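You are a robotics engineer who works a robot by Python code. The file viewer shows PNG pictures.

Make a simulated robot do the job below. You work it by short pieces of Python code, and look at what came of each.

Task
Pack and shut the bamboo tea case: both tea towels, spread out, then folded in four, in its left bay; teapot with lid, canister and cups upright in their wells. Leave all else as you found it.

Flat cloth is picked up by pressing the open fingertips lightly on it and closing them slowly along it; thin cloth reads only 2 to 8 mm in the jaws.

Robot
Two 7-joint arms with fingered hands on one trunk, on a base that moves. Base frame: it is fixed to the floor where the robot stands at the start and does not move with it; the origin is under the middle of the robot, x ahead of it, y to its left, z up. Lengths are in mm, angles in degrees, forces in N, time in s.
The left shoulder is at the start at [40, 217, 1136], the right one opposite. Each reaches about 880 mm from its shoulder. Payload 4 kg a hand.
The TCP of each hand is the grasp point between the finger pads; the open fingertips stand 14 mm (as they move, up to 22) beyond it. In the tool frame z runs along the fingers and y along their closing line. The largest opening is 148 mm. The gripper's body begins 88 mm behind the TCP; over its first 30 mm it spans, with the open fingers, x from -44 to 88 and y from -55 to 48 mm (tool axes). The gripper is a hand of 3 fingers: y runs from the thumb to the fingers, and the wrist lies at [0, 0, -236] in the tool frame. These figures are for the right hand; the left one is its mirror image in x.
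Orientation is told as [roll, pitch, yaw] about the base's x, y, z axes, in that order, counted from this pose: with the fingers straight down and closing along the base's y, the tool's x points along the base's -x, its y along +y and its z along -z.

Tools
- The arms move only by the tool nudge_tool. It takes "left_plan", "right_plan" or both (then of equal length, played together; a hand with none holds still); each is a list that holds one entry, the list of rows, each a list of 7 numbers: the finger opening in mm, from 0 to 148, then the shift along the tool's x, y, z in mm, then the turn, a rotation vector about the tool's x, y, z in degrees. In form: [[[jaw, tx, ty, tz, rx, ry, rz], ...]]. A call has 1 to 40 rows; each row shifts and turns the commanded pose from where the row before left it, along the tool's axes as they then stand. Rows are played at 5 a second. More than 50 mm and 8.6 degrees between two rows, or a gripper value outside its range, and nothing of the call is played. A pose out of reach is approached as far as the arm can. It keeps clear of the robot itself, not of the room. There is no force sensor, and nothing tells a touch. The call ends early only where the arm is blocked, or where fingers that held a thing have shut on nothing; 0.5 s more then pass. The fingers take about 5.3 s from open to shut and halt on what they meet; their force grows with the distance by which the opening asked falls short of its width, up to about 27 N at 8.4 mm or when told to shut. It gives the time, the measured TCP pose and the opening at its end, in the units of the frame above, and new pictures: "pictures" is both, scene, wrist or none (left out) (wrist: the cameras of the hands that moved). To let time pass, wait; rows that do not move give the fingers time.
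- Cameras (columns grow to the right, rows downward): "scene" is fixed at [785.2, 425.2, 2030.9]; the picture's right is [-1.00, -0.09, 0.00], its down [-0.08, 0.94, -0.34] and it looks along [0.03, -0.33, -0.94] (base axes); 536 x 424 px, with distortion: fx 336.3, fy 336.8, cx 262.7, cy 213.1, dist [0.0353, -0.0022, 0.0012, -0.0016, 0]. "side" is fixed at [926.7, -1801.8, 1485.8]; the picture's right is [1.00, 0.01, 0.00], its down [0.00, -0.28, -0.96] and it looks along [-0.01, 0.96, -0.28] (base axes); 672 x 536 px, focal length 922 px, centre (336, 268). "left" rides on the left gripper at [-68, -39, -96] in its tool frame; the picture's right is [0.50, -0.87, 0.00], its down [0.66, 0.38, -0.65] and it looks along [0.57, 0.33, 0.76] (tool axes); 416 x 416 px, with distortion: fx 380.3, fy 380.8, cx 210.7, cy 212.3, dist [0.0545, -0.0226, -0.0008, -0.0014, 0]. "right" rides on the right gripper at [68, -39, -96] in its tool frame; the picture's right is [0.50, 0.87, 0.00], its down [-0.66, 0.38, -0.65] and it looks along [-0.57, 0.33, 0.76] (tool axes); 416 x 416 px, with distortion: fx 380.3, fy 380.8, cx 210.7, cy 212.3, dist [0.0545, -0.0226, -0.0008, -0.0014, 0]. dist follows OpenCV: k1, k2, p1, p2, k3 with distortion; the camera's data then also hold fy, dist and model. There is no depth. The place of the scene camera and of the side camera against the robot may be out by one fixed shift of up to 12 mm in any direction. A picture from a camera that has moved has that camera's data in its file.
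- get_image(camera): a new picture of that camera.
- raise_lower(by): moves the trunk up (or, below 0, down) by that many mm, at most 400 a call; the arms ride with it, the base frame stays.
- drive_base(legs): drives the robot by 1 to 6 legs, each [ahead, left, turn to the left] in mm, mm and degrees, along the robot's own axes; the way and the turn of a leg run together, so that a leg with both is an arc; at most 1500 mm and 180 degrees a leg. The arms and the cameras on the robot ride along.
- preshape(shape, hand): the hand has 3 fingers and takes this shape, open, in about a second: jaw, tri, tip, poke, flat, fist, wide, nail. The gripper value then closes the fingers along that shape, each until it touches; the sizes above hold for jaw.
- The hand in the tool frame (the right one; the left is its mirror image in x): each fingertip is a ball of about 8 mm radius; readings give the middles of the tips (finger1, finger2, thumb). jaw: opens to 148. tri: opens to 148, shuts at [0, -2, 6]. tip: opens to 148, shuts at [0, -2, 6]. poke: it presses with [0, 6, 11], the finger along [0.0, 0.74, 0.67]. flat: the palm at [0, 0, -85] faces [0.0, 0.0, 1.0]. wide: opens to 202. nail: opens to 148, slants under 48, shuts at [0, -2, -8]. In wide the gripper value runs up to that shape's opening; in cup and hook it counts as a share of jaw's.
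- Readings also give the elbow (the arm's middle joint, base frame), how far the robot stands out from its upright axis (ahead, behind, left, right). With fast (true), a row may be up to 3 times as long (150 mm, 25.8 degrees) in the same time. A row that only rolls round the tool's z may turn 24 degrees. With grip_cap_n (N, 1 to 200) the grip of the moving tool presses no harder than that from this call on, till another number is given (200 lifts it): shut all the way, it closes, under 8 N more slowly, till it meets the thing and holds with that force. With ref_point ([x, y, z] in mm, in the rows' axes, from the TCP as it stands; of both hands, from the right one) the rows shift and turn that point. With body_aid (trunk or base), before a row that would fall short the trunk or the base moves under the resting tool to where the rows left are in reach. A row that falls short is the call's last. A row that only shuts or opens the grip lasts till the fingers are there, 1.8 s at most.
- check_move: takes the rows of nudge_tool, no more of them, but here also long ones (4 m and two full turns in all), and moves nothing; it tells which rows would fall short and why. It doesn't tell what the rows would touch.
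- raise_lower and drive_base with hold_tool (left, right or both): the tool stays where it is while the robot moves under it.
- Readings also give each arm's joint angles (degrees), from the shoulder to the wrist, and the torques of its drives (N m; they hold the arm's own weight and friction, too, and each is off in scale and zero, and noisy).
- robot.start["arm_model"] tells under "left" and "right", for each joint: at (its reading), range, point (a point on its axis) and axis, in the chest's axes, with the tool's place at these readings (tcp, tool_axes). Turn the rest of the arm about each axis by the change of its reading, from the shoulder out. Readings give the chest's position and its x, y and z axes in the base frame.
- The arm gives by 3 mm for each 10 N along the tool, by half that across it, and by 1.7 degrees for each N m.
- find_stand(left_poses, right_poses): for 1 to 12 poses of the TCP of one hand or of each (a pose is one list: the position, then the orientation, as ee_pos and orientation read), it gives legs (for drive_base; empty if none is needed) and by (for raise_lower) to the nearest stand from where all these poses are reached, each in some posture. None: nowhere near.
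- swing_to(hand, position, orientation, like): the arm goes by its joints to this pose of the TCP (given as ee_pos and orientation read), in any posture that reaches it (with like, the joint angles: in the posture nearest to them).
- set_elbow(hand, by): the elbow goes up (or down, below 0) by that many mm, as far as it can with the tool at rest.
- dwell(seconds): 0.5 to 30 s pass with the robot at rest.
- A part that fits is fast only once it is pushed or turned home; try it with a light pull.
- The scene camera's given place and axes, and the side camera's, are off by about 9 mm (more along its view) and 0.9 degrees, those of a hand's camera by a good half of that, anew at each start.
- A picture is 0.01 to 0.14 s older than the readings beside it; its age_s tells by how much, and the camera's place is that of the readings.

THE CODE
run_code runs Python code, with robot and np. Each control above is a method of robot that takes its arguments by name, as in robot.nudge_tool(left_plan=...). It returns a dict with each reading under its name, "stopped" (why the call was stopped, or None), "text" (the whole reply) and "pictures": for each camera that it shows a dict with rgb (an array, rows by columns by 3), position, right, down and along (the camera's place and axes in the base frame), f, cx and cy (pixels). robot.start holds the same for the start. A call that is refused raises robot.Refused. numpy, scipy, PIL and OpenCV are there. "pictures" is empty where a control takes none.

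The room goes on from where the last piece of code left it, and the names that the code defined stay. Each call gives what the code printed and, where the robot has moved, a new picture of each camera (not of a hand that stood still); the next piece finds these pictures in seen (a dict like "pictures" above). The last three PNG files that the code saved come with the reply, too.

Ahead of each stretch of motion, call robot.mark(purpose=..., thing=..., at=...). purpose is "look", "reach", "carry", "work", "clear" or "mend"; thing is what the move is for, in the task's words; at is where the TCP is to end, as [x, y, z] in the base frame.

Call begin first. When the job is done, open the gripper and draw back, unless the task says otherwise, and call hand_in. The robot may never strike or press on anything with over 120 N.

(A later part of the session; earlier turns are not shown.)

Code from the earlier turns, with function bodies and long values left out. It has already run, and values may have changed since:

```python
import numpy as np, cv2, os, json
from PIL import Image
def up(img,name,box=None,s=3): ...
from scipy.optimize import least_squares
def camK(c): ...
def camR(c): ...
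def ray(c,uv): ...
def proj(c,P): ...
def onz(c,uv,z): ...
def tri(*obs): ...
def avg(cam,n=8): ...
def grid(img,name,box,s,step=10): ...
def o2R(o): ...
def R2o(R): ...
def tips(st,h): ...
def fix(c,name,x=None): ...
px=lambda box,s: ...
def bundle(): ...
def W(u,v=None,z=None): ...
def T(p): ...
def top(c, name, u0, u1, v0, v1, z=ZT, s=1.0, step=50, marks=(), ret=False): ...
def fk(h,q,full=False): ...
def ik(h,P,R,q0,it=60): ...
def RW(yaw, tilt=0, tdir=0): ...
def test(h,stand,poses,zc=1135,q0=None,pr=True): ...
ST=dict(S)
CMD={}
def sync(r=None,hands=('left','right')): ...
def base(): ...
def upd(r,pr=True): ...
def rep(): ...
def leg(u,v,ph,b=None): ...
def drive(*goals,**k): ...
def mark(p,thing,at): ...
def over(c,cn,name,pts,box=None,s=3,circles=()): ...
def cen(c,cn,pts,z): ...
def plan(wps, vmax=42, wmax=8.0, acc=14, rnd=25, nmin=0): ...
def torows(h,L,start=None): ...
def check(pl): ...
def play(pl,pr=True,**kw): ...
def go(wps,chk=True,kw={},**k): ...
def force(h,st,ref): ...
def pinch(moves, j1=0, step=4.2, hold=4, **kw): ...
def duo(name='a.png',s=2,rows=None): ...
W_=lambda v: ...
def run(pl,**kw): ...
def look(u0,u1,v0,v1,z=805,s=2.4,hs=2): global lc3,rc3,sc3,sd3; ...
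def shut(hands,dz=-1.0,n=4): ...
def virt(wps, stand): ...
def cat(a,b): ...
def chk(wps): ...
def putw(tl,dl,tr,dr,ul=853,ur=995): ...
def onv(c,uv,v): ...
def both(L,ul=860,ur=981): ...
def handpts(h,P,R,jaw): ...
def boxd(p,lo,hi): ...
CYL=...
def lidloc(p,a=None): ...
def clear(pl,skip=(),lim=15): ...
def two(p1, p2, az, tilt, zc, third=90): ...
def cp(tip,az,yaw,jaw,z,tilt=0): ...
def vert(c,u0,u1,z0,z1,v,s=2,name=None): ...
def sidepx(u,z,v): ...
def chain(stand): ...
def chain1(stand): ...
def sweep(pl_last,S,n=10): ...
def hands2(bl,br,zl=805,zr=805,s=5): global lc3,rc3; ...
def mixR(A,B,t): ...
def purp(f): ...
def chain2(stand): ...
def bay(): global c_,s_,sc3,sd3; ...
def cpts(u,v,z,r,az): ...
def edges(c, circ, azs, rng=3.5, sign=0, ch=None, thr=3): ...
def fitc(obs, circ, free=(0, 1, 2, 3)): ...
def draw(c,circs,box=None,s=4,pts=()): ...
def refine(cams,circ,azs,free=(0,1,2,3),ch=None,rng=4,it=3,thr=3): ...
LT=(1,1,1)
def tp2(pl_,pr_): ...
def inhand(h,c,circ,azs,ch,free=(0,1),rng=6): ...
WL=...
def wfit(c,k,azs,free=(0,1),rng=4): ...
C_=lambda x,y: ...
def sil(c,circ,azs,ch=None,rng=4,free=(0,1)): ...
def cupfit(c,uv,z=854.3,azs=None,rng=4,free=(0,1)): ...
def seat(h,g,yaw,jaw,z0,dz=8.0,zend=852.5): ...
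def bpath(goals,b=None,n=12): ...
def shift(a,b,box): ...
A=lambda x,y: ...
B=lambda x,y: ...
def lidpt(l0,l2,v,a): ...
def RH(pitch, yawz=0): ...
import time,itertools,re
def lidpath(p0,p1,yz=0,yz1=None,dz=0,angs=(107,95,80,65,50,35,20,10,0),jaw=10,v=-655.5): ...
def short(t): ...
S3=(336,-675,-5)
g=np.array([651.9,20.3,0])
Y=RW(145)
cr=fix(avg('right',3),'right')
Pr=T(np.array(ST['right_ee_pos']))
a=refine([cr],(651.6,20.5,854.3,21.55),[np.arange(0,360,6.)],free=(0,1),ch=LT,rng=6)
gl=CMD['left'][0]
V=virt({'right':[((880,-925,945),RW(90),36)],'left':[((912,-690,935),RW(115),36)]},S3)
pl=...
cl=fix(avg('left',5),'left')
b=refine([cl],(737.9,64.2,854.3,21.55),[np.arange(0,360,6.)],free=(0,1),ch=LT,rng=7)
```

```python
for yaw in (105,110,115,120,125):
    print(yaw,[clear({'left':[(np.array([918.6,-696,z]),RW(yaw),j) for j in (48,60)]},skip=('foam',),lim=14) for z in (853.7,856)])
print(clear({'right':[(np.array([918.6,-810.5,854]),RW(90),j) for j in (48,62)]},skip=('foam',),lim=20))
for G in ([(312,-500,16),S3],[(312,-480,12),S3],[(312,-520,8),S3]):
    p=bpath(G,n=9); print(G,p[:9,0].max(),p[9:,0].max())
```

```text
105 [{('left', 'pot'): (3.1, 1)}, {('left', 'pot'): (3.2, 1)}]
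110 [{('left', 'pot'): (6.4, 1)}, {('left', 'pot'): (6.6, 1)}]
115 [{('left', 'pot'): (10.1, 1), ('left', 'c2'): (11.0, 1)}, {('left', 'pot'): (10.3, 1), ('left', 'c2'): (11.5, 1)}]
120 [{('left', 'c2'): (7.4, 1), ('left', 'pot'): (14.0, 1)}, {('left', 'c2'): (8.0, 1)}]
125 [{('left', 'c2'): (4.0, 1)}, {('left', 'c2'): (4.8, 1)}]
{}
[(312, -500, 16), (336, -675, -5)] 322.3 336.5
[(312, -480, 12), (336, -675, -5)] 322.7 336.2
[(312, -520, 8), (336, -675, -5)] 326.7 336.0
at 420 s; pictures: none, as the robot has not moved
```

```python
g=np.array([738.2,63.4,0]); Y=RW(158)
run(plan({'left':[(g+[0,0,890],Y,68),(g+[0,0,847],Y,66)]},vmax=22,acc=8,rnd=6))
cl=fix(avg('left',3),'left'); Pl=T(np.array(ST['left_ee_pos']))
a=refine([cl],(738.3,63.6,854.3,21.55),[np.arange(0,360,6.)],free=(0,1),ch=LT,rng=6); print('D',a[:3],a[0][:3]-Pl)
assert a[2]>35 and np.hypot(*(a[0][:2]-Pl[:2]))<2.5
run({'left':[(g+[0,0,847],Y,j) for j in (58,50,42,36,36)]},grip_cap_n=8)
assert 44<ST['left_width']<51
CYL.pop('cupD',None)
mark('carry','cups',(918.6,-696,854))
V=virt({'left':[((912,-690,942),RW(115),36)]},S3)
pl=plan({'left':[(g+[0,0,880],Y,36),V['left'][0]]},vmax=30,acc=9,rnd=8); run(pl)
drive((312,-500,14),S3); CMD['left'][2]=CMD['right'][2]=36
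cl=fix(avg('left',6),'left'); Pl=T(np.array(ST['left_ee_pos']))
b=refine([cl],(Pl[0],Pl[1],Pl[2]+7.8,21.55),[np.arange(0,360,6.)],free=(0,1,2),ch=LT,rng=5); print('D',b[:3],b[0][:3]-Pl)
Image.fromarray(draw(cl,[b[0],(*b[0][:2],b[0][2]-53.8,22.2),WL['1'],WL['3']],(0,0,416,300),2.6)).save('a.png')
```

```text
t 421.4 stopped None base [ 316.1 -327.1   37.9] chest z 1135.5
left [737.7  63.6 846.7] [  0.   -0.2 158.2] w 64.8 err [-0.5  0.2 -0.3] q [89.8, 12.5, -99.6, 72.1, -116.8, 96.8, 60.3]
right [ 884.1 -138.7  945.1] [1.00e-01 2.00e-01 1.33e+02] w 47.9 err [-0.5  0.8  0.1] q [106.2, 32.5, -108.9, 84.2, -105.6, 98.1, 13.5]
D (array([738.19,  64.32, 854.3 ,  21.55]), 0.39, 48) [0.51675431 0.69498449 7.6       ]
t 423.6 stopped None base [ 316.1 -327.1   37.9] chest z 1135.5
left [737.9  63.6 847. ] [ 0.000e+00 -1.000e-01  1.584e+02] w 49.0 err [-0.3  0.2  0. ] q [89.8, 12.5, -99.6, 72.1, -116.8, 96.7, 60.3]
right [ 884.1 -138.7  945.1] [1.00e-01 2.00e-01 1.33e+02] w 47.9 err [-0.5  0.8  0.1] q [106.2, 32.5, -108.9, 84.2, -105.6, 98.1, 13.5]
t 425.3 stopped None base [ 316.1 -327.1   37.9] chest z 1135.5
left [748.   54.4 942.4] [ 1.000e-01 -2.000e-01  1.578e+02] w 49.0 err [0.1 0.1 0.4] q [99.5, 10.5, -98.7, 70.0, -112.1, 104.9, 55.2]
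right [ 884.2 -138.9  945. ] [1.000e-01 2.000e-01 1.328e+02] w 47.9 err [-0.3  0.6 -0. ] q [106.2, 32.5, -108.9, 84.2, -105.6, 98.1, 13.5]
t 428.6 stopped None base [ 336.4 -676.3   -5.1] chest z 1135.5
left [ 912.4 -693.4  942. ] [  0.   -0.3 114.8] w 49.0 err [0. 0. 0.] q [99.4, 10.4, -98.7, 70.0, -112.1, 104.9, 55.2]
right [ 880.5 -927.9  943.9] [ 0.2 -0.2 90. ] w 47.9 err [0. 0. 0.] q [106.1, 32.7, -108.8, 84.0, -105.4, 98.0, 13.2]
D (array([ 913.75, -692.92,  949.04,   21.55]), 0.17, 53) [1.36657302 0.46048153 7.04      ]
at 429 s; pictures: scene, right, left, side, a.png
```

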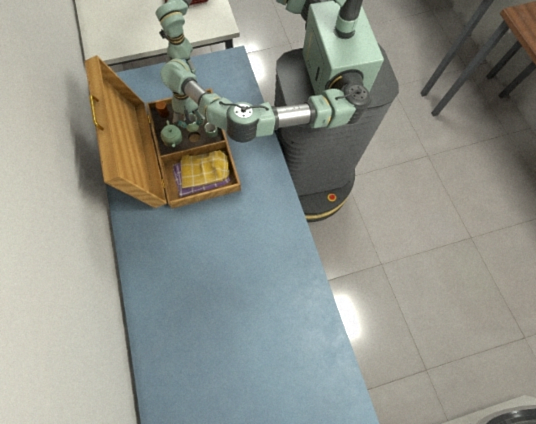

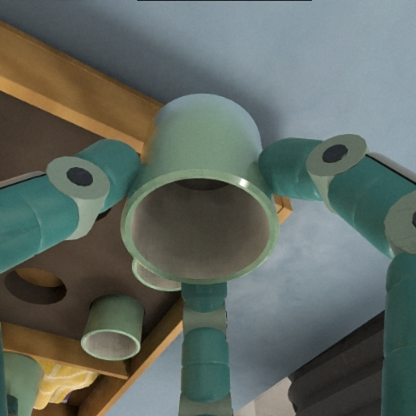

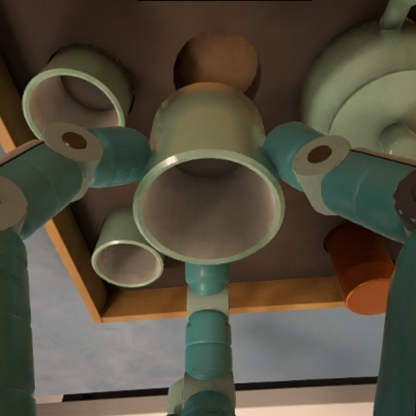

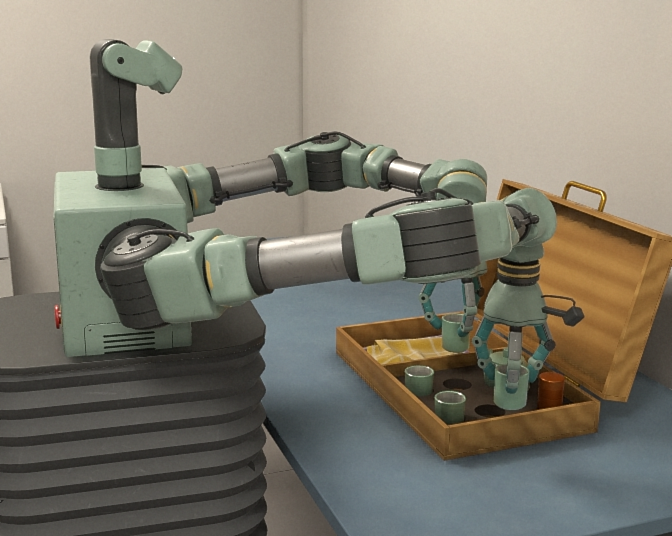

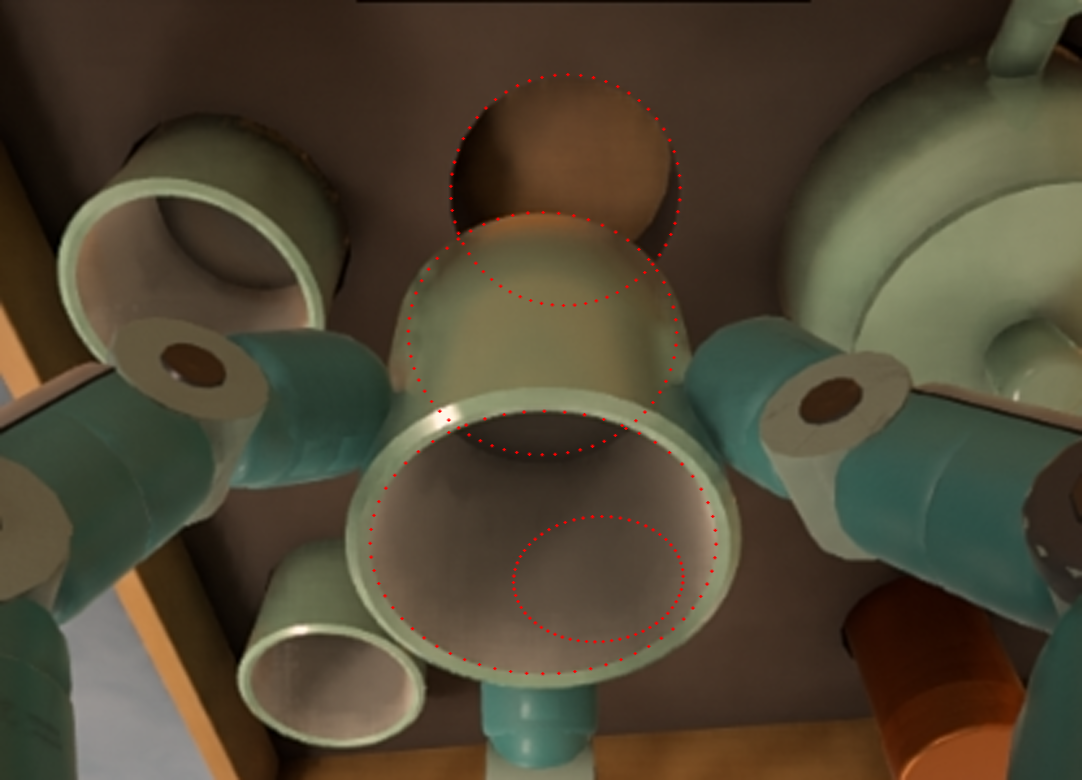

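```python
w=wfit(cl,'1',np.arange(-35,205,5.)); print(w[:3])
mark('carry','cup',(917.7,-696.5,854))
run(plan({'left':[((917.9,-696.5,915),RW(115),36),((917.9,-696.5,890),RW(115),36)]},vmax=20,acc=8,rnd=5))
cl=fix(avg('left',5),'left'); Pl=T(np.array(ST['left_ee_pos']))
b=refine([cl],(Pl[0]+1.3,Pl[1]+.5,Pl[2]+7.1,21.55),[np.arange(0,360,6.)],free=(0,1,2),ch=LT,rng=5); print('D',b[:3],b[0][:3]-Pl)
w=wfit(cl,'1',np.arange(10,160,4.)); print(w[:3])
Image.fromarray(draw(cl,[b[0],(*b[0][:2],b[0][2]-53.8,22.2),w[0]],(110,30,310,280),4)).save('a.png')
```

```text
(array([ 918.38, -696.51,  826.6 ,   25.1 ]), 0.11, 46)
t 430.0 stopped None base [ 336.4 -676.1   -5.1] chest z 1135.5
left [ 917.7 -694.4  889.9] [ 1.00e-01 -2.00e-01  1.15e+02] w 49.0 err [-0.2  2.1 -0.1] q [94.2, 9.6, -99.5, 68.4, -114.0, 100.3, 56.9]
right [ 880.7 -925.7  944.4] [ 0.2 -0.1 90.1] w 47.2 err [0.2 2.2 0.5] q [106.1, 32.7, -108.8, 84.1, -105.4, 98.1, 13.3]
D (array([ 919.11, -693.82,  896.97,   21.55]), 0.17, 53) [1.43513968 0.60486328 7.07      ]
(array([ 918.82, -696.42,  826.6 ,   25.1 ]), 0.19, 35)
at 430 s; pictures: scene, left, side, a.png
```

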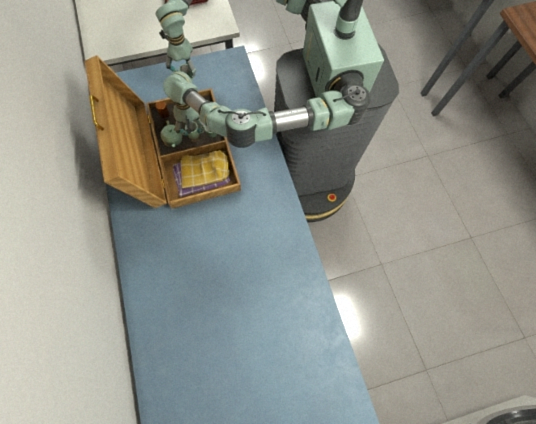

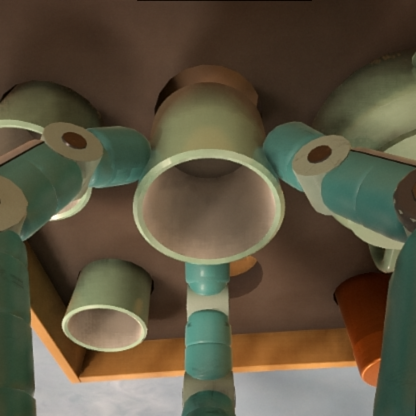

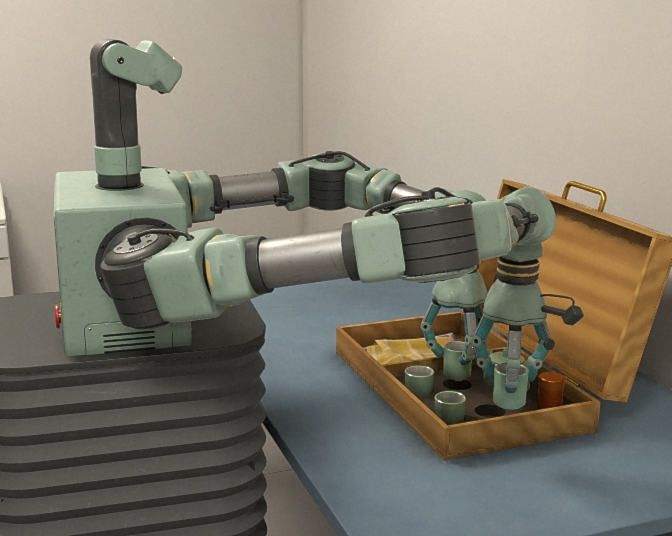

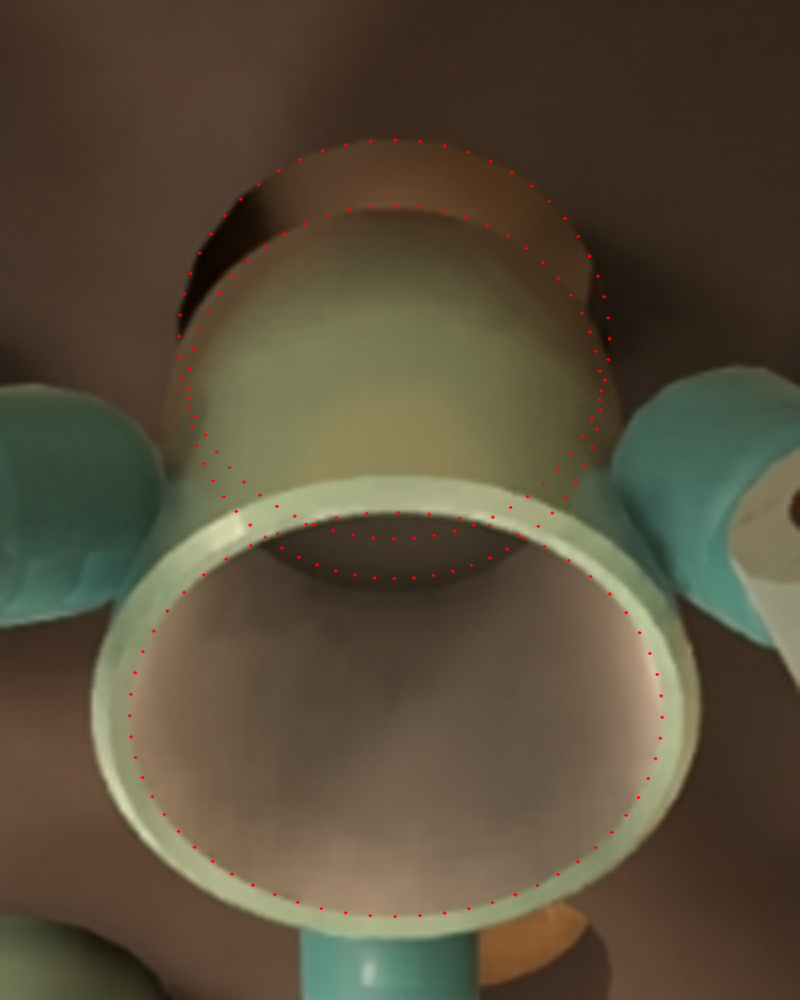

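```python
seat('left',(917.9,-698.6),115,36,(1.4,.6),7.1,853.2)
```

```text
t 431.0 stopped None base [ 336.4 -676.1   -5.1] chest z 1135.5
left [ 917.9 -696.6  867.8] [  0.   -0.2 115. ] w 49.0 err [-0.   2.  -0.2] q [92.0, 9.1, -99.9, 67.6, -114.8, 98.4, 57.7]
right [ 880.7 -925.7  944.4] [ 0.2 -0.1 90.1] w 47.2 err [0.1 2.2 0.5] q [106.1, 32.7, -108.8, 84.0, -105.4, 98.1, 13.3]
[-0.7  1.6  0.1]
(array([ 919.33, -696.16,  874.93,   21.55]), 0.15, 53) [1.43411639 0.40054788 7.13      ]
t 432.0 stopped None base [ 336.4 -676.1   -5.1] chest z 1135.5
left [ 917.7 -697.   854.8] [  0.   -0.2 115. ] w 49.0 err [-0.2  1.6  1.6] q [90.7, 8.9, -100.1, 67.3, -115.3, 97.2, 58.2]
right [ 880.8 -925.6  944.4] [ 0.2 -0.1 90.1] w 47.6 err [0.3 2.3 0.5] q [106.1, 32.7, -108.8, 84.0, -105.4, 98.1, 13.2]
[-0.9  1.3  2.4]
(array([ 919.15, -696.84,  861.8 ,   21.55]), 0.11, 55) [1.44020537 0.18462857 7.        ]
at 432 s; pictures: scene, left, side, a.png
```

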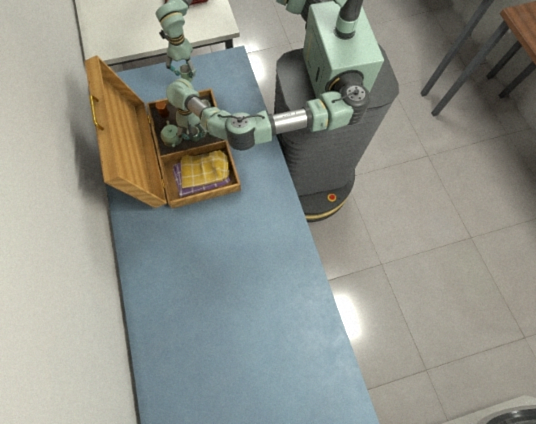

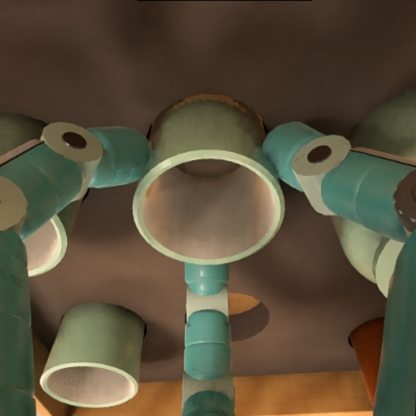

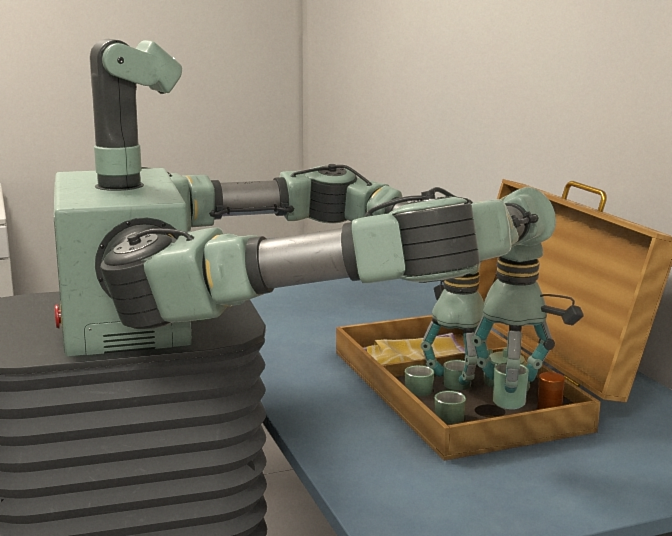

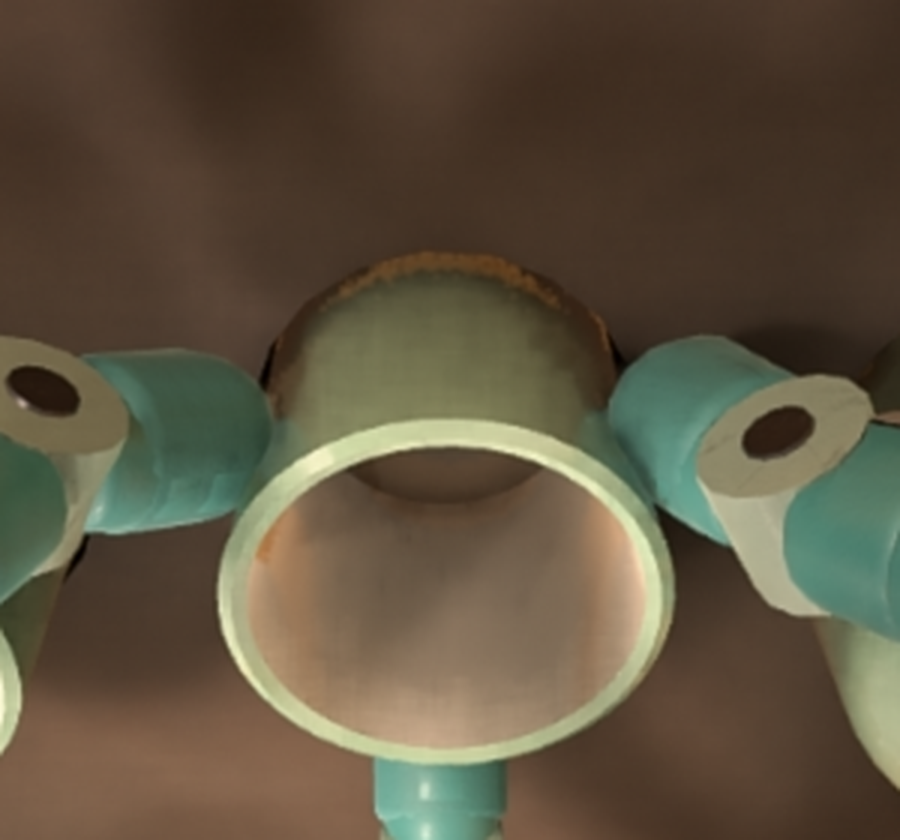

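```python
CYL['c1']=(919,-696.6,25,862.5)
mark('clear','cup',(918,-697,925))
g=np.array([917.9,-698.5,854.4])
run({'left':[(g,RW(115),j) for j in (56,62,62)]})
cr_=CMD['right']
pl=plan({'left':[(g+[0,0,62],RW(115),63),((935,-590,1010),mixR(RW(115),RH(50),.55),50),((960,-560,1070),RH(50),40)],
         'right':[(cr_[0],cr_[1],36),((916,-825,935),RW(90),36),((919,-812.3,892),RW(90),36)]},vmax=40,acc=10,rnd=12)
print(clear(pl),min(np.linalg.norm(a[0]-b[0]) for a,b in zip(pl['left'],pl['right'])),short(check(pl)))
mark('carry','cup',(918.6,-810.2,854))
run(pl)
cr=fix(avg('right',5),'right'); Pr=T(np.array(ST['right_ee_pos']))
b=refine([cr],(Pr[0],Pr[1]-.5,Pr[2]+7.9,21.55),[np.arange(0,360,6.)],free=(0,1,2),ch=LT,rng=5); print('C',b[:3],b[0][:3]-Pr)
w=wfit(cr,'3',np.arange(225,375,4.)); print(w[:3])
Image.fromarray(draw(cr,[b[0],(*b[0][:2],b[0][2]-53.8,22.2),w[0]],(110,40,310,290),4)).save('a.png')
```

```text
t 433.5 stopped None base [ 336.4 -676.1   -5.1] chest z 1135.5
left [ 918.2 -696.7  854.2] [ 1.00e-01 -2.00e-01  1.15e+02] w 60.5 err [ 0.3  1.8 -0.2] q [90.6, 8.9, -100.1, 67.2, -115.3, 97.2, 58.1]
right [ 880.8 -925.6  944.4] [ 0.2 -0.1 90.1] w 47.6 err [0.3 2.3 0.5] q [106.1, 32.7, -108.8, 84.0, -105.4, 98.1, 13.2]
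{('left', 'pot'): (10.1, 0), ('left', 'c2'): (11.0, 0), ('left', 'c1'): (4.3, 0)} 233.09143625236584 OK
t 437.0 stopped None base [ 336.4 -676.1   -5.1] chest z 1135.5
left [ 959.3 -558.3 1069.7] [-39.9   0.3  90.1] w 39.2 err [-0.7  1.7 -0.3] q [115.3, 35.5, -103.6, 107.4, -136.3, 90.4, 53.6]
right [ 919.3 -811.2  892. ] [-0.1  0.2 90.1] w 47.2 err [0.3 1.1 0. ] q [98.2, 15.5, -107.0, 70.4, -106.2, 94.2, 19.4]
C (array([ 919.62, -811.57,  900.13,   21.55]), 0.1, 44) [ 0.29866005 -0.34133069  8.13      ]
(array([ 917.85, -810.06,  826.6 ,   25.1 ]), 0.19, 37)
at 437 s; pictures: scene, right, left, side, a.png
```

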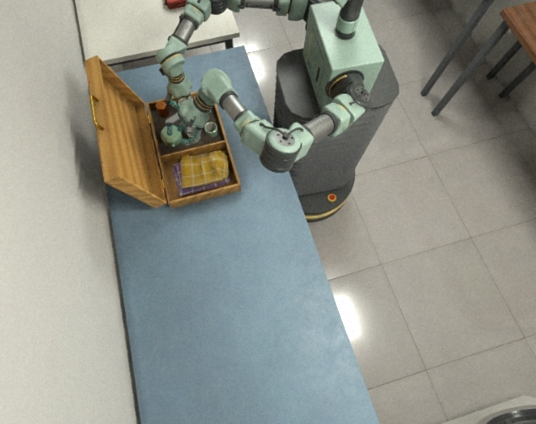

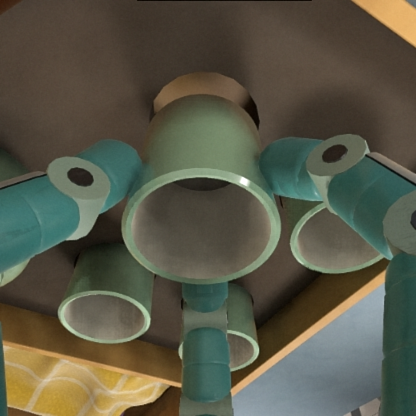

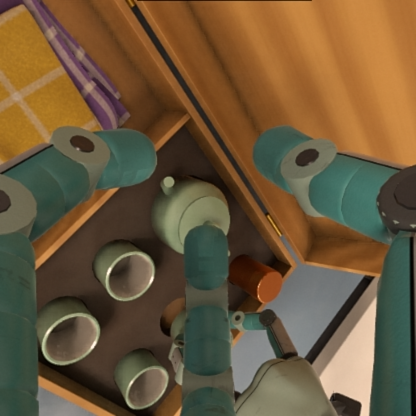

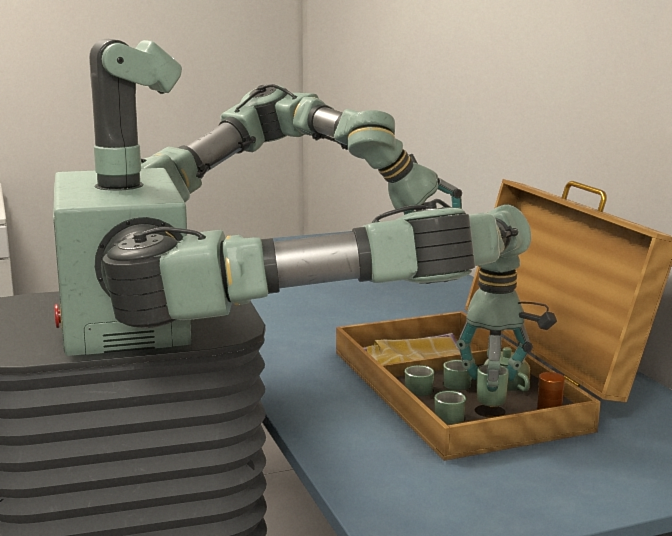

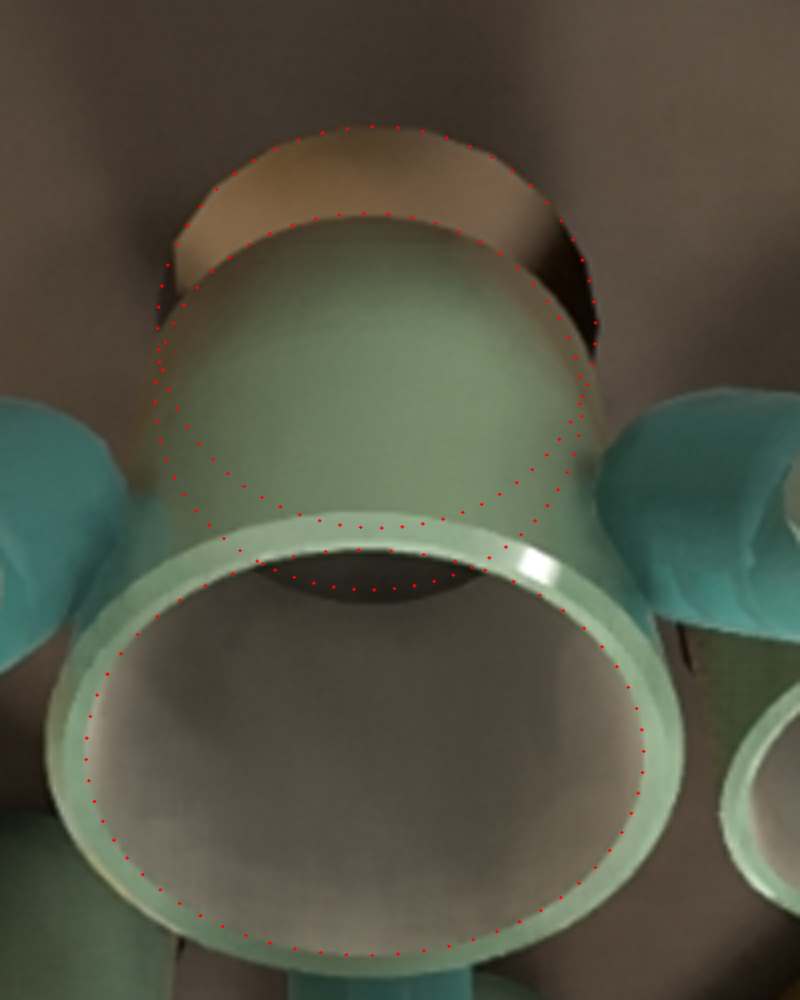

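```python
seat('right',(917.5,-811.0),90,36,(.3,-.3),8.1,852.6)
```

```text
t 438.2 stopped None base [ 336.4 -676.1   -5.1] chest z 1135.5
left [ 959.5 -558.4 1069. ] [-39.9   0.4  90. ] w 39.2 err [-0.5  1.6 -1. ] q [115.3, 35.4, -103.6, 107.4, -136.4, 90.4, 53.7]
right [ 917.8 -810.2  868.3] [-0.1  0.2 90.1] w 47.2 err [0.3 0.8 0.3] q [95.8, 15.4, -107.2, 70.6, -107.1, 92.1, 20.9]
[-0.8 -1.2  0.6]
(array([ 917.9 , -810.38,  876.35,   21.55]), 0.11, 46) [ 0.10047938 -0.19251555  8.05      ]
t 439.3 stopped None base [ 336.4 -676.1   -5.1] chest z 1135.5
left [ 959.4 -558.4 1069.2] [-39.9   0.4  90. ] w 39.2 err [-0.6  1.6 -0.8] q [115.3, 35.5, -103.6, 107.4, -136.4, 90.4, 53.7]
right [ 917.5 -810.3  854.7] [-0.1  0.2 90.1] w 47.2 err [0.  0.7 2.1] q [94.4, 15.3, -107.4, 70.4, -107.7, 90.8, 21.6]
[ 0.1 -2.2  3.2]
(array([ 917.67, -810.16,  862.64,   21.55]), 0.18, 45) [0.13054725 0.13868113 7.94      ]
at 439 s; pictures: scene, right, side, a.png
```

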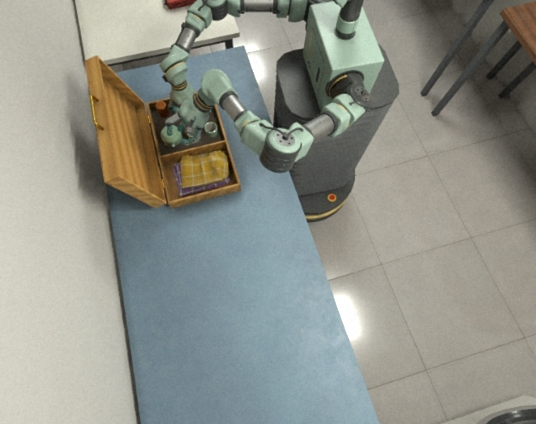

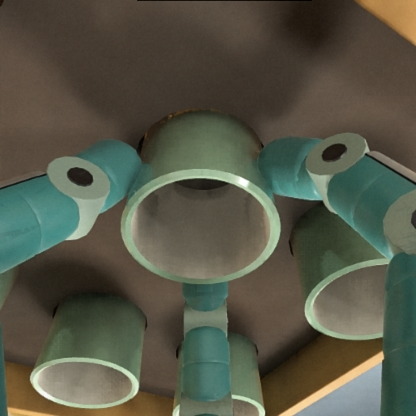

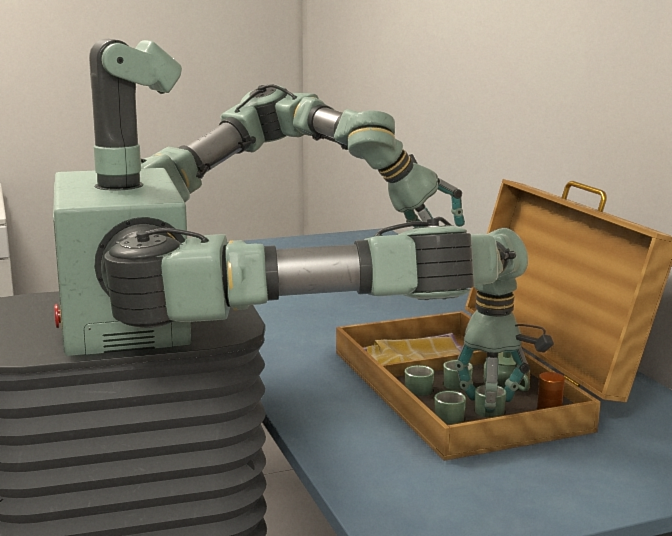

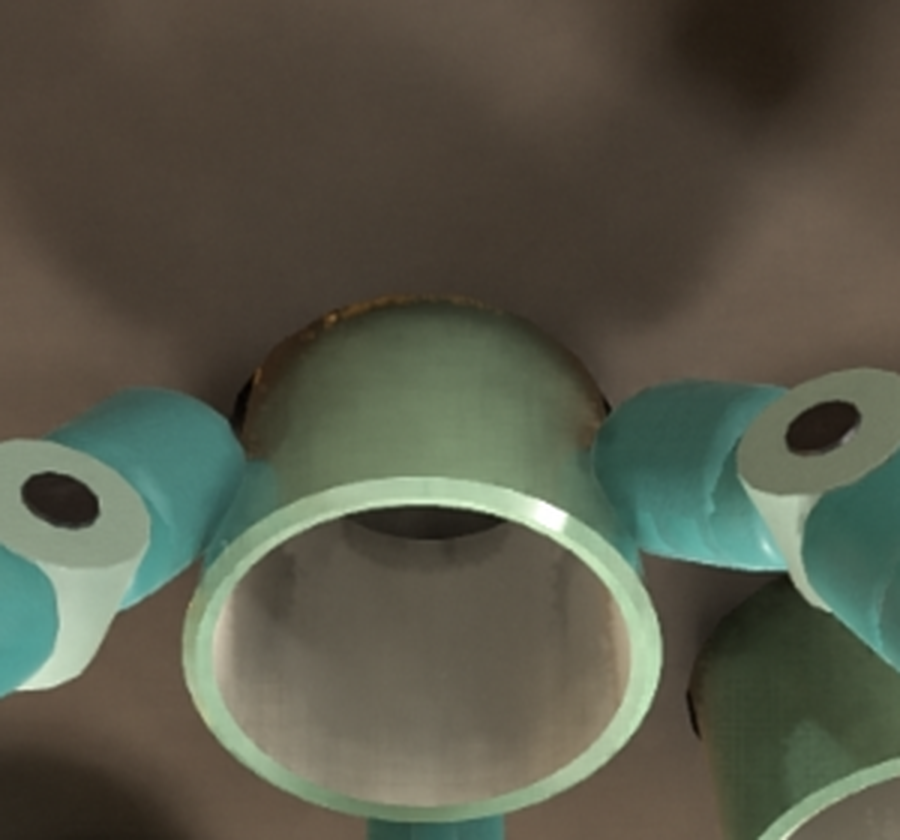

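```python
CYL['c3']=(917.8,-810.2,25,862.5)
mark('clear','cup',(640,-1010,960))
g=np.array([917.5,-811,853.9])
run({'right':[(g,RW(90),j) for j in (55,62,62)]})
BAR=np.array([1185.3,-655.5,1150.2]); R25=RH(25); gl=CMD['left'][0]
pl=plan({'right':[(g+[0,0,65],RW(90),63),((780,-930,950),RW(75),70),((640,-1010,960),RW(60),70)],
         'left':[(gl+[10,-5,15],CMD['left'][1],40),((1060,-640,1175),RH(32),40),(BAR-R25[:,2]*58+[0,-1.5,0],R25,40)]},vmax=40,acc=10,rnd=14)
print(clear(pl,lim=25),short(check(pl)))
mark('reach','lid of the tea case',tuple(BAR))
run(pl)
cl=fix(avg('left',6),'left'); ch1=cl; up(cl['rgb'],'a.png',None,2.5)
sd=avg('side',8); up(sd['rgb'],'b.png',(325,300,615,470),4)
sc=avg('scene',8); up(sc['rgb'],'c.png',(135,80,255,215),7)
```

```text
t 440.6 stopped None base [ 336.4 -676.1   -5.1] chest z 1135.5
left [ 959.4 -558.3 1069.1] [-39.9   0.4  90. ] w 39.2 err [-0.6  1.7 -0.9] q [115.3, 35.4, -103.6, 107.4, -136.4, 90.4, 53.6]
right [ 917.5 -810.3  854.1] [-0.1  0.2 90.2] w 62.6 err [0.  0.7 0.2] q [94.4, 15.3, -107.4, 70.3, -107.7, 90.8, 21.4]
{('right', 'foam'): (22.6, 0), ('right', 'can'): (24.2, 0), ('right', 'c3'): (5.5, 0)} OK
t 444.6 stopped None base [ 336.4 -676.1   -5.1] chest z 1135.5
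left [1131.5 -655.3 1174.9] [-65.    0.2  90.1] w 39.2 err [-1.2  1.7  0.2] q [109.8, 13.4, -100.0, 67.2, -150.5, 73.1, 52.3]
right [  640.1 -1010.4   960.5] [-0.1  0.1 59.9] w 69.6 err [ 0.1 -0.4  0.5] q [115.9, 69.2, -106.5, 136.1, -113.1, 108.3, 56.1]
at 445 s; pictures: scene, right, left, side, a.png, b.png, c.png
```

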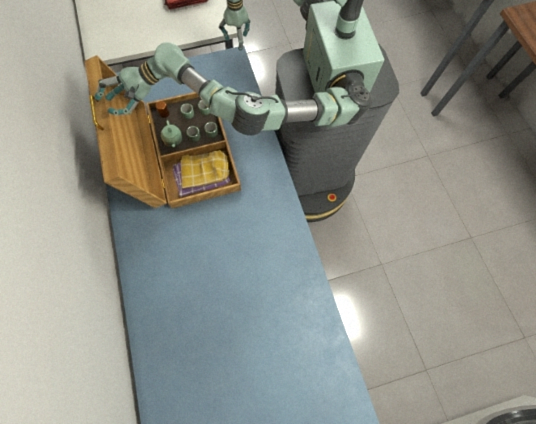

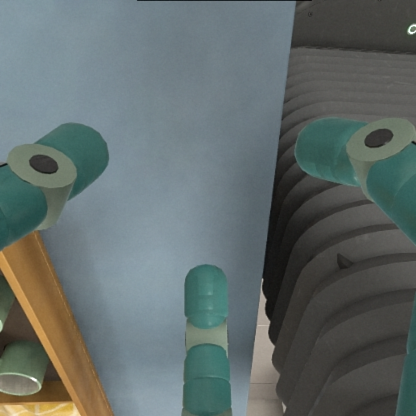

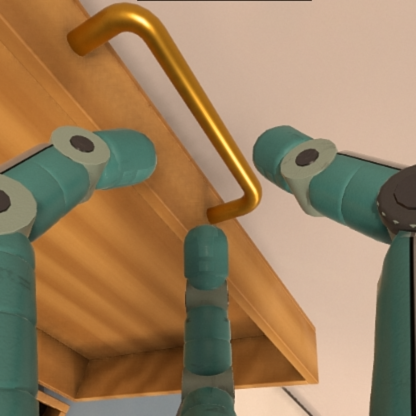

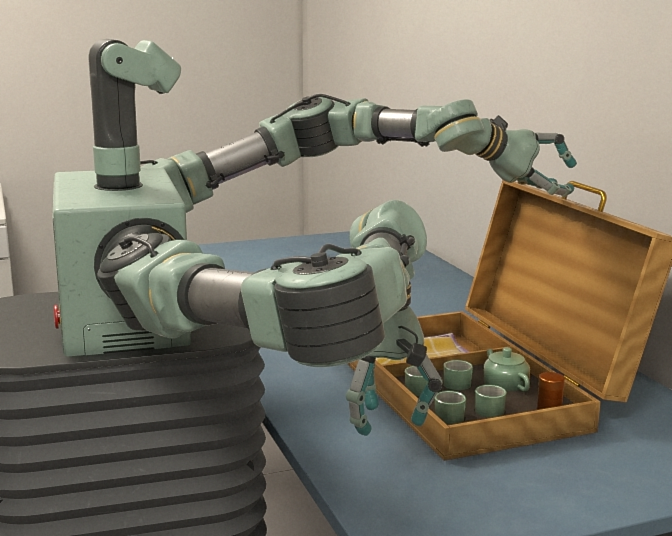

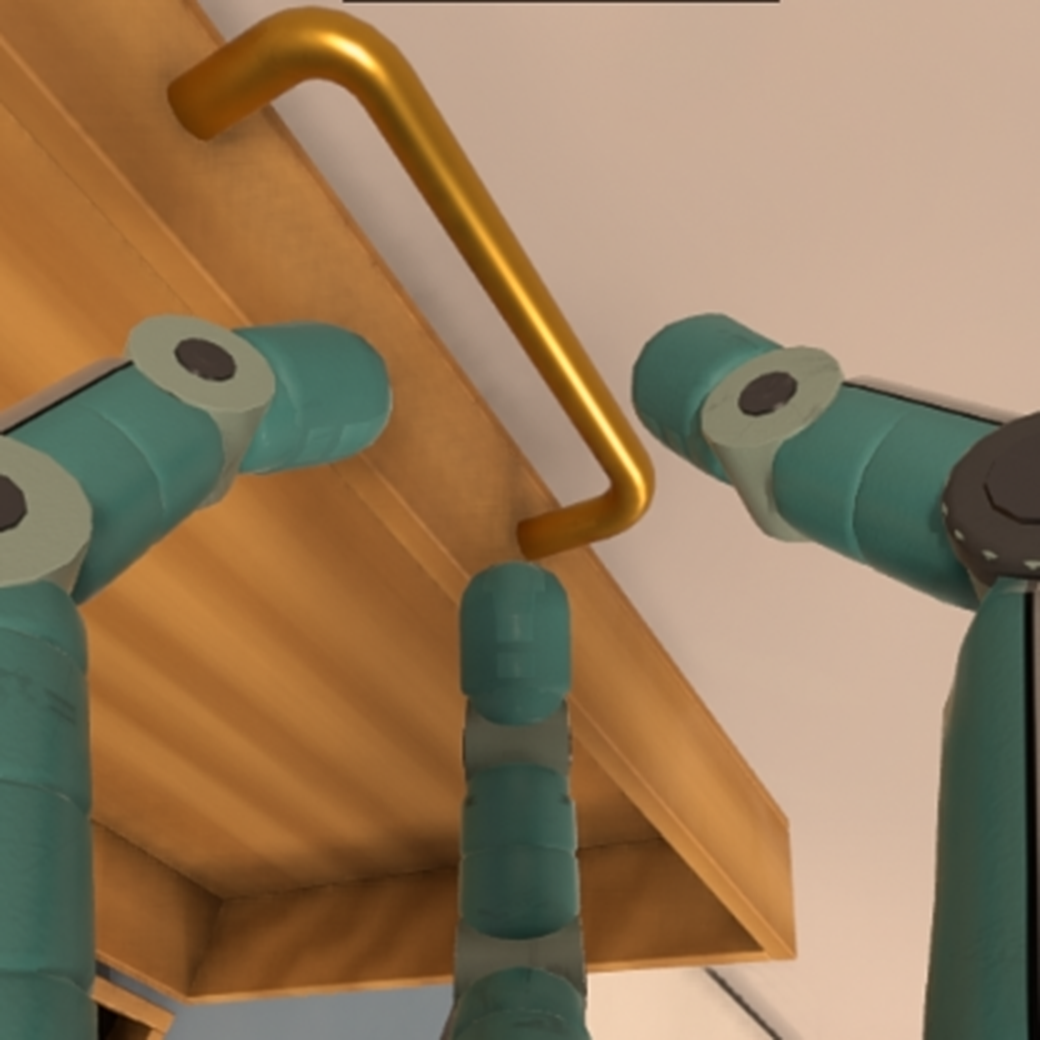

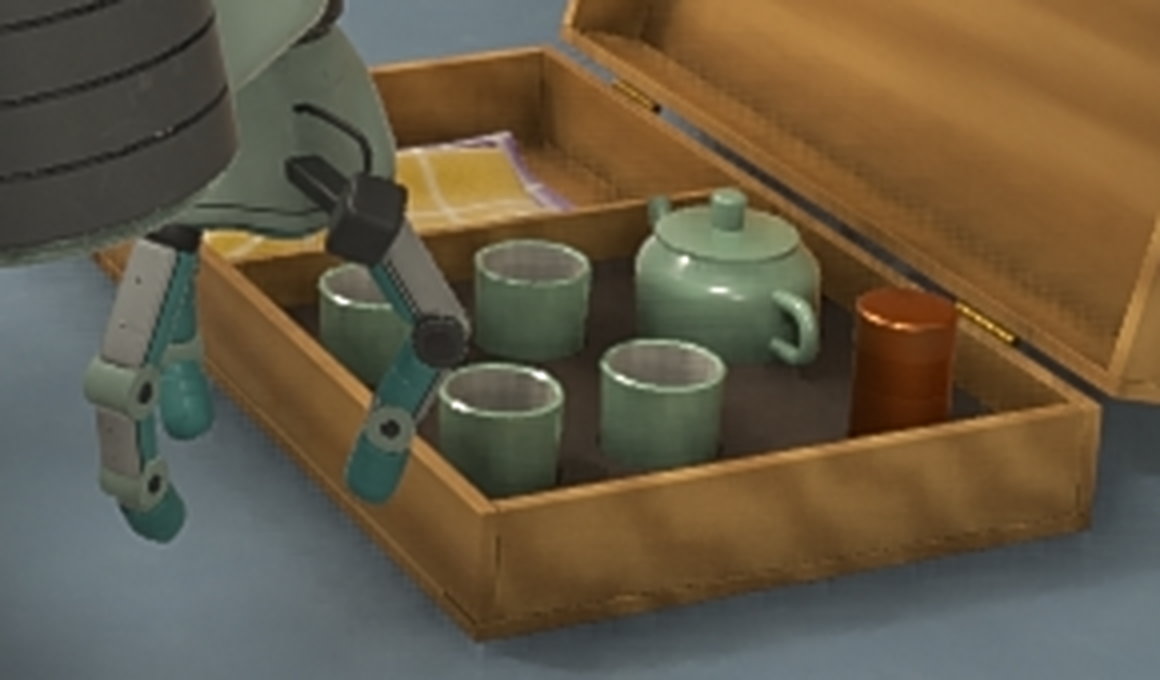

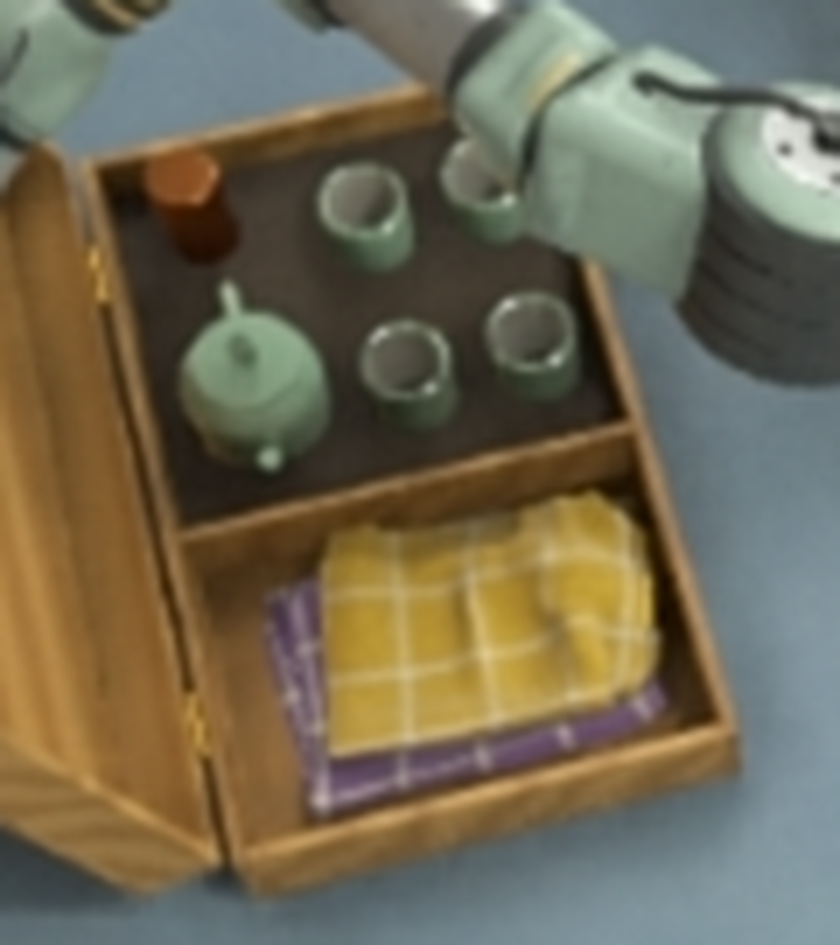

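```python
px=lambda x,y:np.array([x/2.5-.3,y/2.5-.3])
def hmodel(x):
    u,v,z,hh=x; a=np.radians(107); e=np.array([-np.cos(a),0,np.sin(a)]); c=np.array([u,v,z]); d=np.array([0,55.,0])
    return c+d-e*hh,c-d-e*hh,c+d,c-d
def dl(p,a,b):
    t=(b-a)/np.linalg.norm(b-a); e=p-a; return e[0]*t[1]-e[1]*t[0]
def res(x):
    q=proj(ch1,W(np.array(hmodel(x))))
    return np.r_[q[0]-px(190,110),q[1]-px(529,540),dl(px(420,140),q[2],q[3]),dl(px(608,440),q[2],q[3])]
s=least_squares(res,[1185,-655,1150,32]); print(s.x.round(1),s.fun.round(1)); hb=s.x
print(lidloc(np.array([hb[:3]])).round(1))
# lid corners seen in the same picture
for nm,p in (('rim corner R',px(795,958)),('top corner R',px(790,822))):
    d=ray(ch1,p); o=np.array(ch1['position']); dT=T(o+d)-T(o); oT=T(o); q=oT+dT*(-891-oT[1])/dT[1]; print(nm,q.round(1),lidloc(q[None]).round(1))
im=cv2.resize(ch1['rgb'],None,fx=2.5,fy=2.5,interpolation=cv2.INTER_CUBIC); q=(proj(ch1,W(np.array(hmodel(hb))))+.3)*2.5
for i,j in((0,2),(2,3),(3,1)): cv2.line(im,tuple(q[i].astype(int)),tuple(q[j].astype(int)),(0,0,255),1)
Image.fromarray(im[:640,:800]).save('a.png')
```

```text
[1186.5 -657.4 1149.7   30.9] [ 0.4 -0.3 -0.5  0.4  0.5 -0.7]
[[ 315.  -657.4   16.6]]
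rim corner R [1153.5 -891.  1125.5] [[ 282.2 -891.    -7.8]]
top corner R [1198.7 -891.  1114.3] [[ 284.8 -891.    38.7]]
at 445 s; pictures: a.png
```

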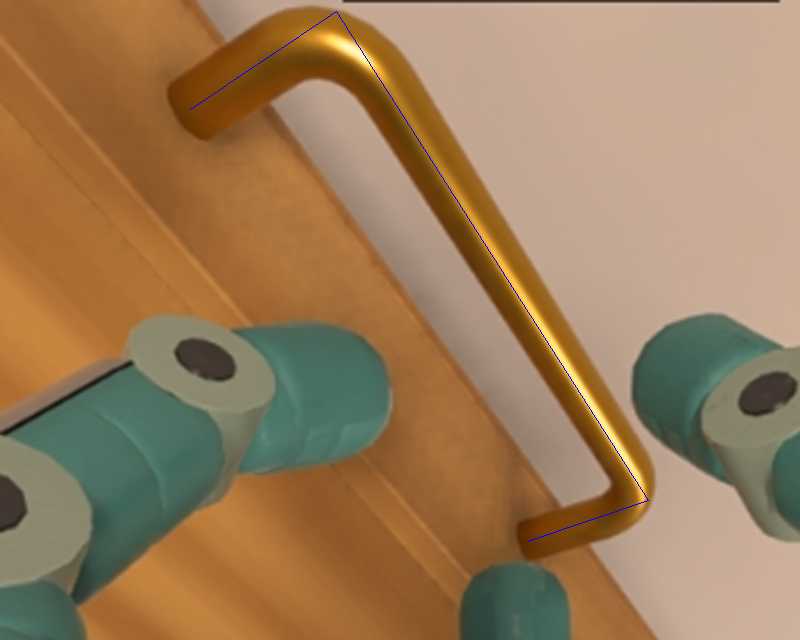

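```python
LIDA=105.4; BAR=np.array([1186.2,-656.5,1149.9]); LB=lidloc(BAR[None])[0]; print(LB)
def hold(a,p,by=-4,bz=-11,jaw=0,dr=0):
    R=RH(p); b=lidpt(LB[0]+dr,LB[2],BAR[1],a); return (b-R@np.array([0,by,bz]),R,jaw)
def lidclear(pose,a):
    q=handpts('left',*pose); l=lidloc(q[:,:3],a)
    face=(boxd(l,(4,-891,0),(283,-421,47))-q[:,3]).min()
    bar=(np.hypot(l[:,0]-LB[0],l[:,2]-LB[2])-q[:,3]-3.8)[np.abs(l[:,1]-BAR[1])<60].min()
    return round(face,1),round(bar,1),round((q[:,2]-q[:,3]-800.5).min(),1)
for p in (25,30,35):
    print(p,[lidclear(hold(105.4,p,-4,bz,30),105.4)[:2] for bz in (20,12,6,0,-5,-10)],lidclear(hold(105.4,p),105.4))
for p in (45,50,55):
    print(p,lidclear(hold(0,p),0),[lidclear(hold(0,p,-5,bz,26),0)[:2] for bz in (-8,-3,2,6,12)])
pit=lambda a:30+(105.4-a)/105.4*20
wl=[hold(a,pit(a)) for a in np.linspace(105.4,0,16)]+[hold(0,50,-5,40,26)]
print(short(chk({'left':wl})))
```

```text
[ 314.55109075 -656.5          25.06913059]
25 [(np.float64(8.6), np.float64(9.1)), (np.float64(5.8), np.float64(4.8)), (np.float64(4.4), np.float64(3.7)), (np.float64(3.0), np.float64(4.8)), (np.float64(2.0), np.float64(6.0)), (np.float64(0.7), np.float64(7.2))] (np.float64(3.4), np.float64(3.1), np.float64(325.2))
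30 [(np.float64(11.3), np.float64(9.1)), (np.float64(8.5), np.float64(4.8)), (np.float64(6.6), np.float64(3.7)), (np.float64(5.1), np.float64(4.8)), (np.float64(3.8), np.float64(6.0)), (np.float64(2.6), np.float64(7.2))] (np.float64(5.8), np.float64(3.1), np.float64(324.2))
35 [(np.float64(13.5), np.float64(9.1)), (np.float64(10.7), np.float64(4.8)), (np.float64(8.6), np.float64(3.7)), (np.float64(6.6), np.float64(4.8)), (np.float64(4.9), np.float64(6.0)), (np.float64(3.3), np.float64(7.2))] (np.float64(6.9), np.float64(3.1), np.float64(323.5))
45 (np.float64(5.9), np.float64(3.1), np.float64(50.8)) [(np.float64(2.3), np.float64(6.9)), (np.float64(5.9), np.float64(5.5)), (np.float64(9.4), np.float64(4.2)), (np.float64(12.2), np.float64(3.7)), (np.float64(16.5), np.float64(4.8))]
50 (np.float64(6.3), np.float64(3.1), np.float64(50.4)) [(np.float64(2.3), np.float64(6.9)), (np.float64(5.5), np.float64(5.5)), (np.float64(8.7), np.float64(4.2)), (np.float64(11.3), np.float64(3.7)), (np.float64(15.2), np.float64(4.8))]
55 (np.float64(5.1), np.float64(3.1), np.float64(50.2)) [(np.float64(2.0), np.float64(6.9)), (np.float64(5.0), np.float64(5.5)), (np.float64(7.9), np.float64(4.2)), (np.float64(10.2), np.float64(3.7)), (np.float64(13.7), np.float64(4.8))]
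OK
at 445 s; pictures: scene, side
```

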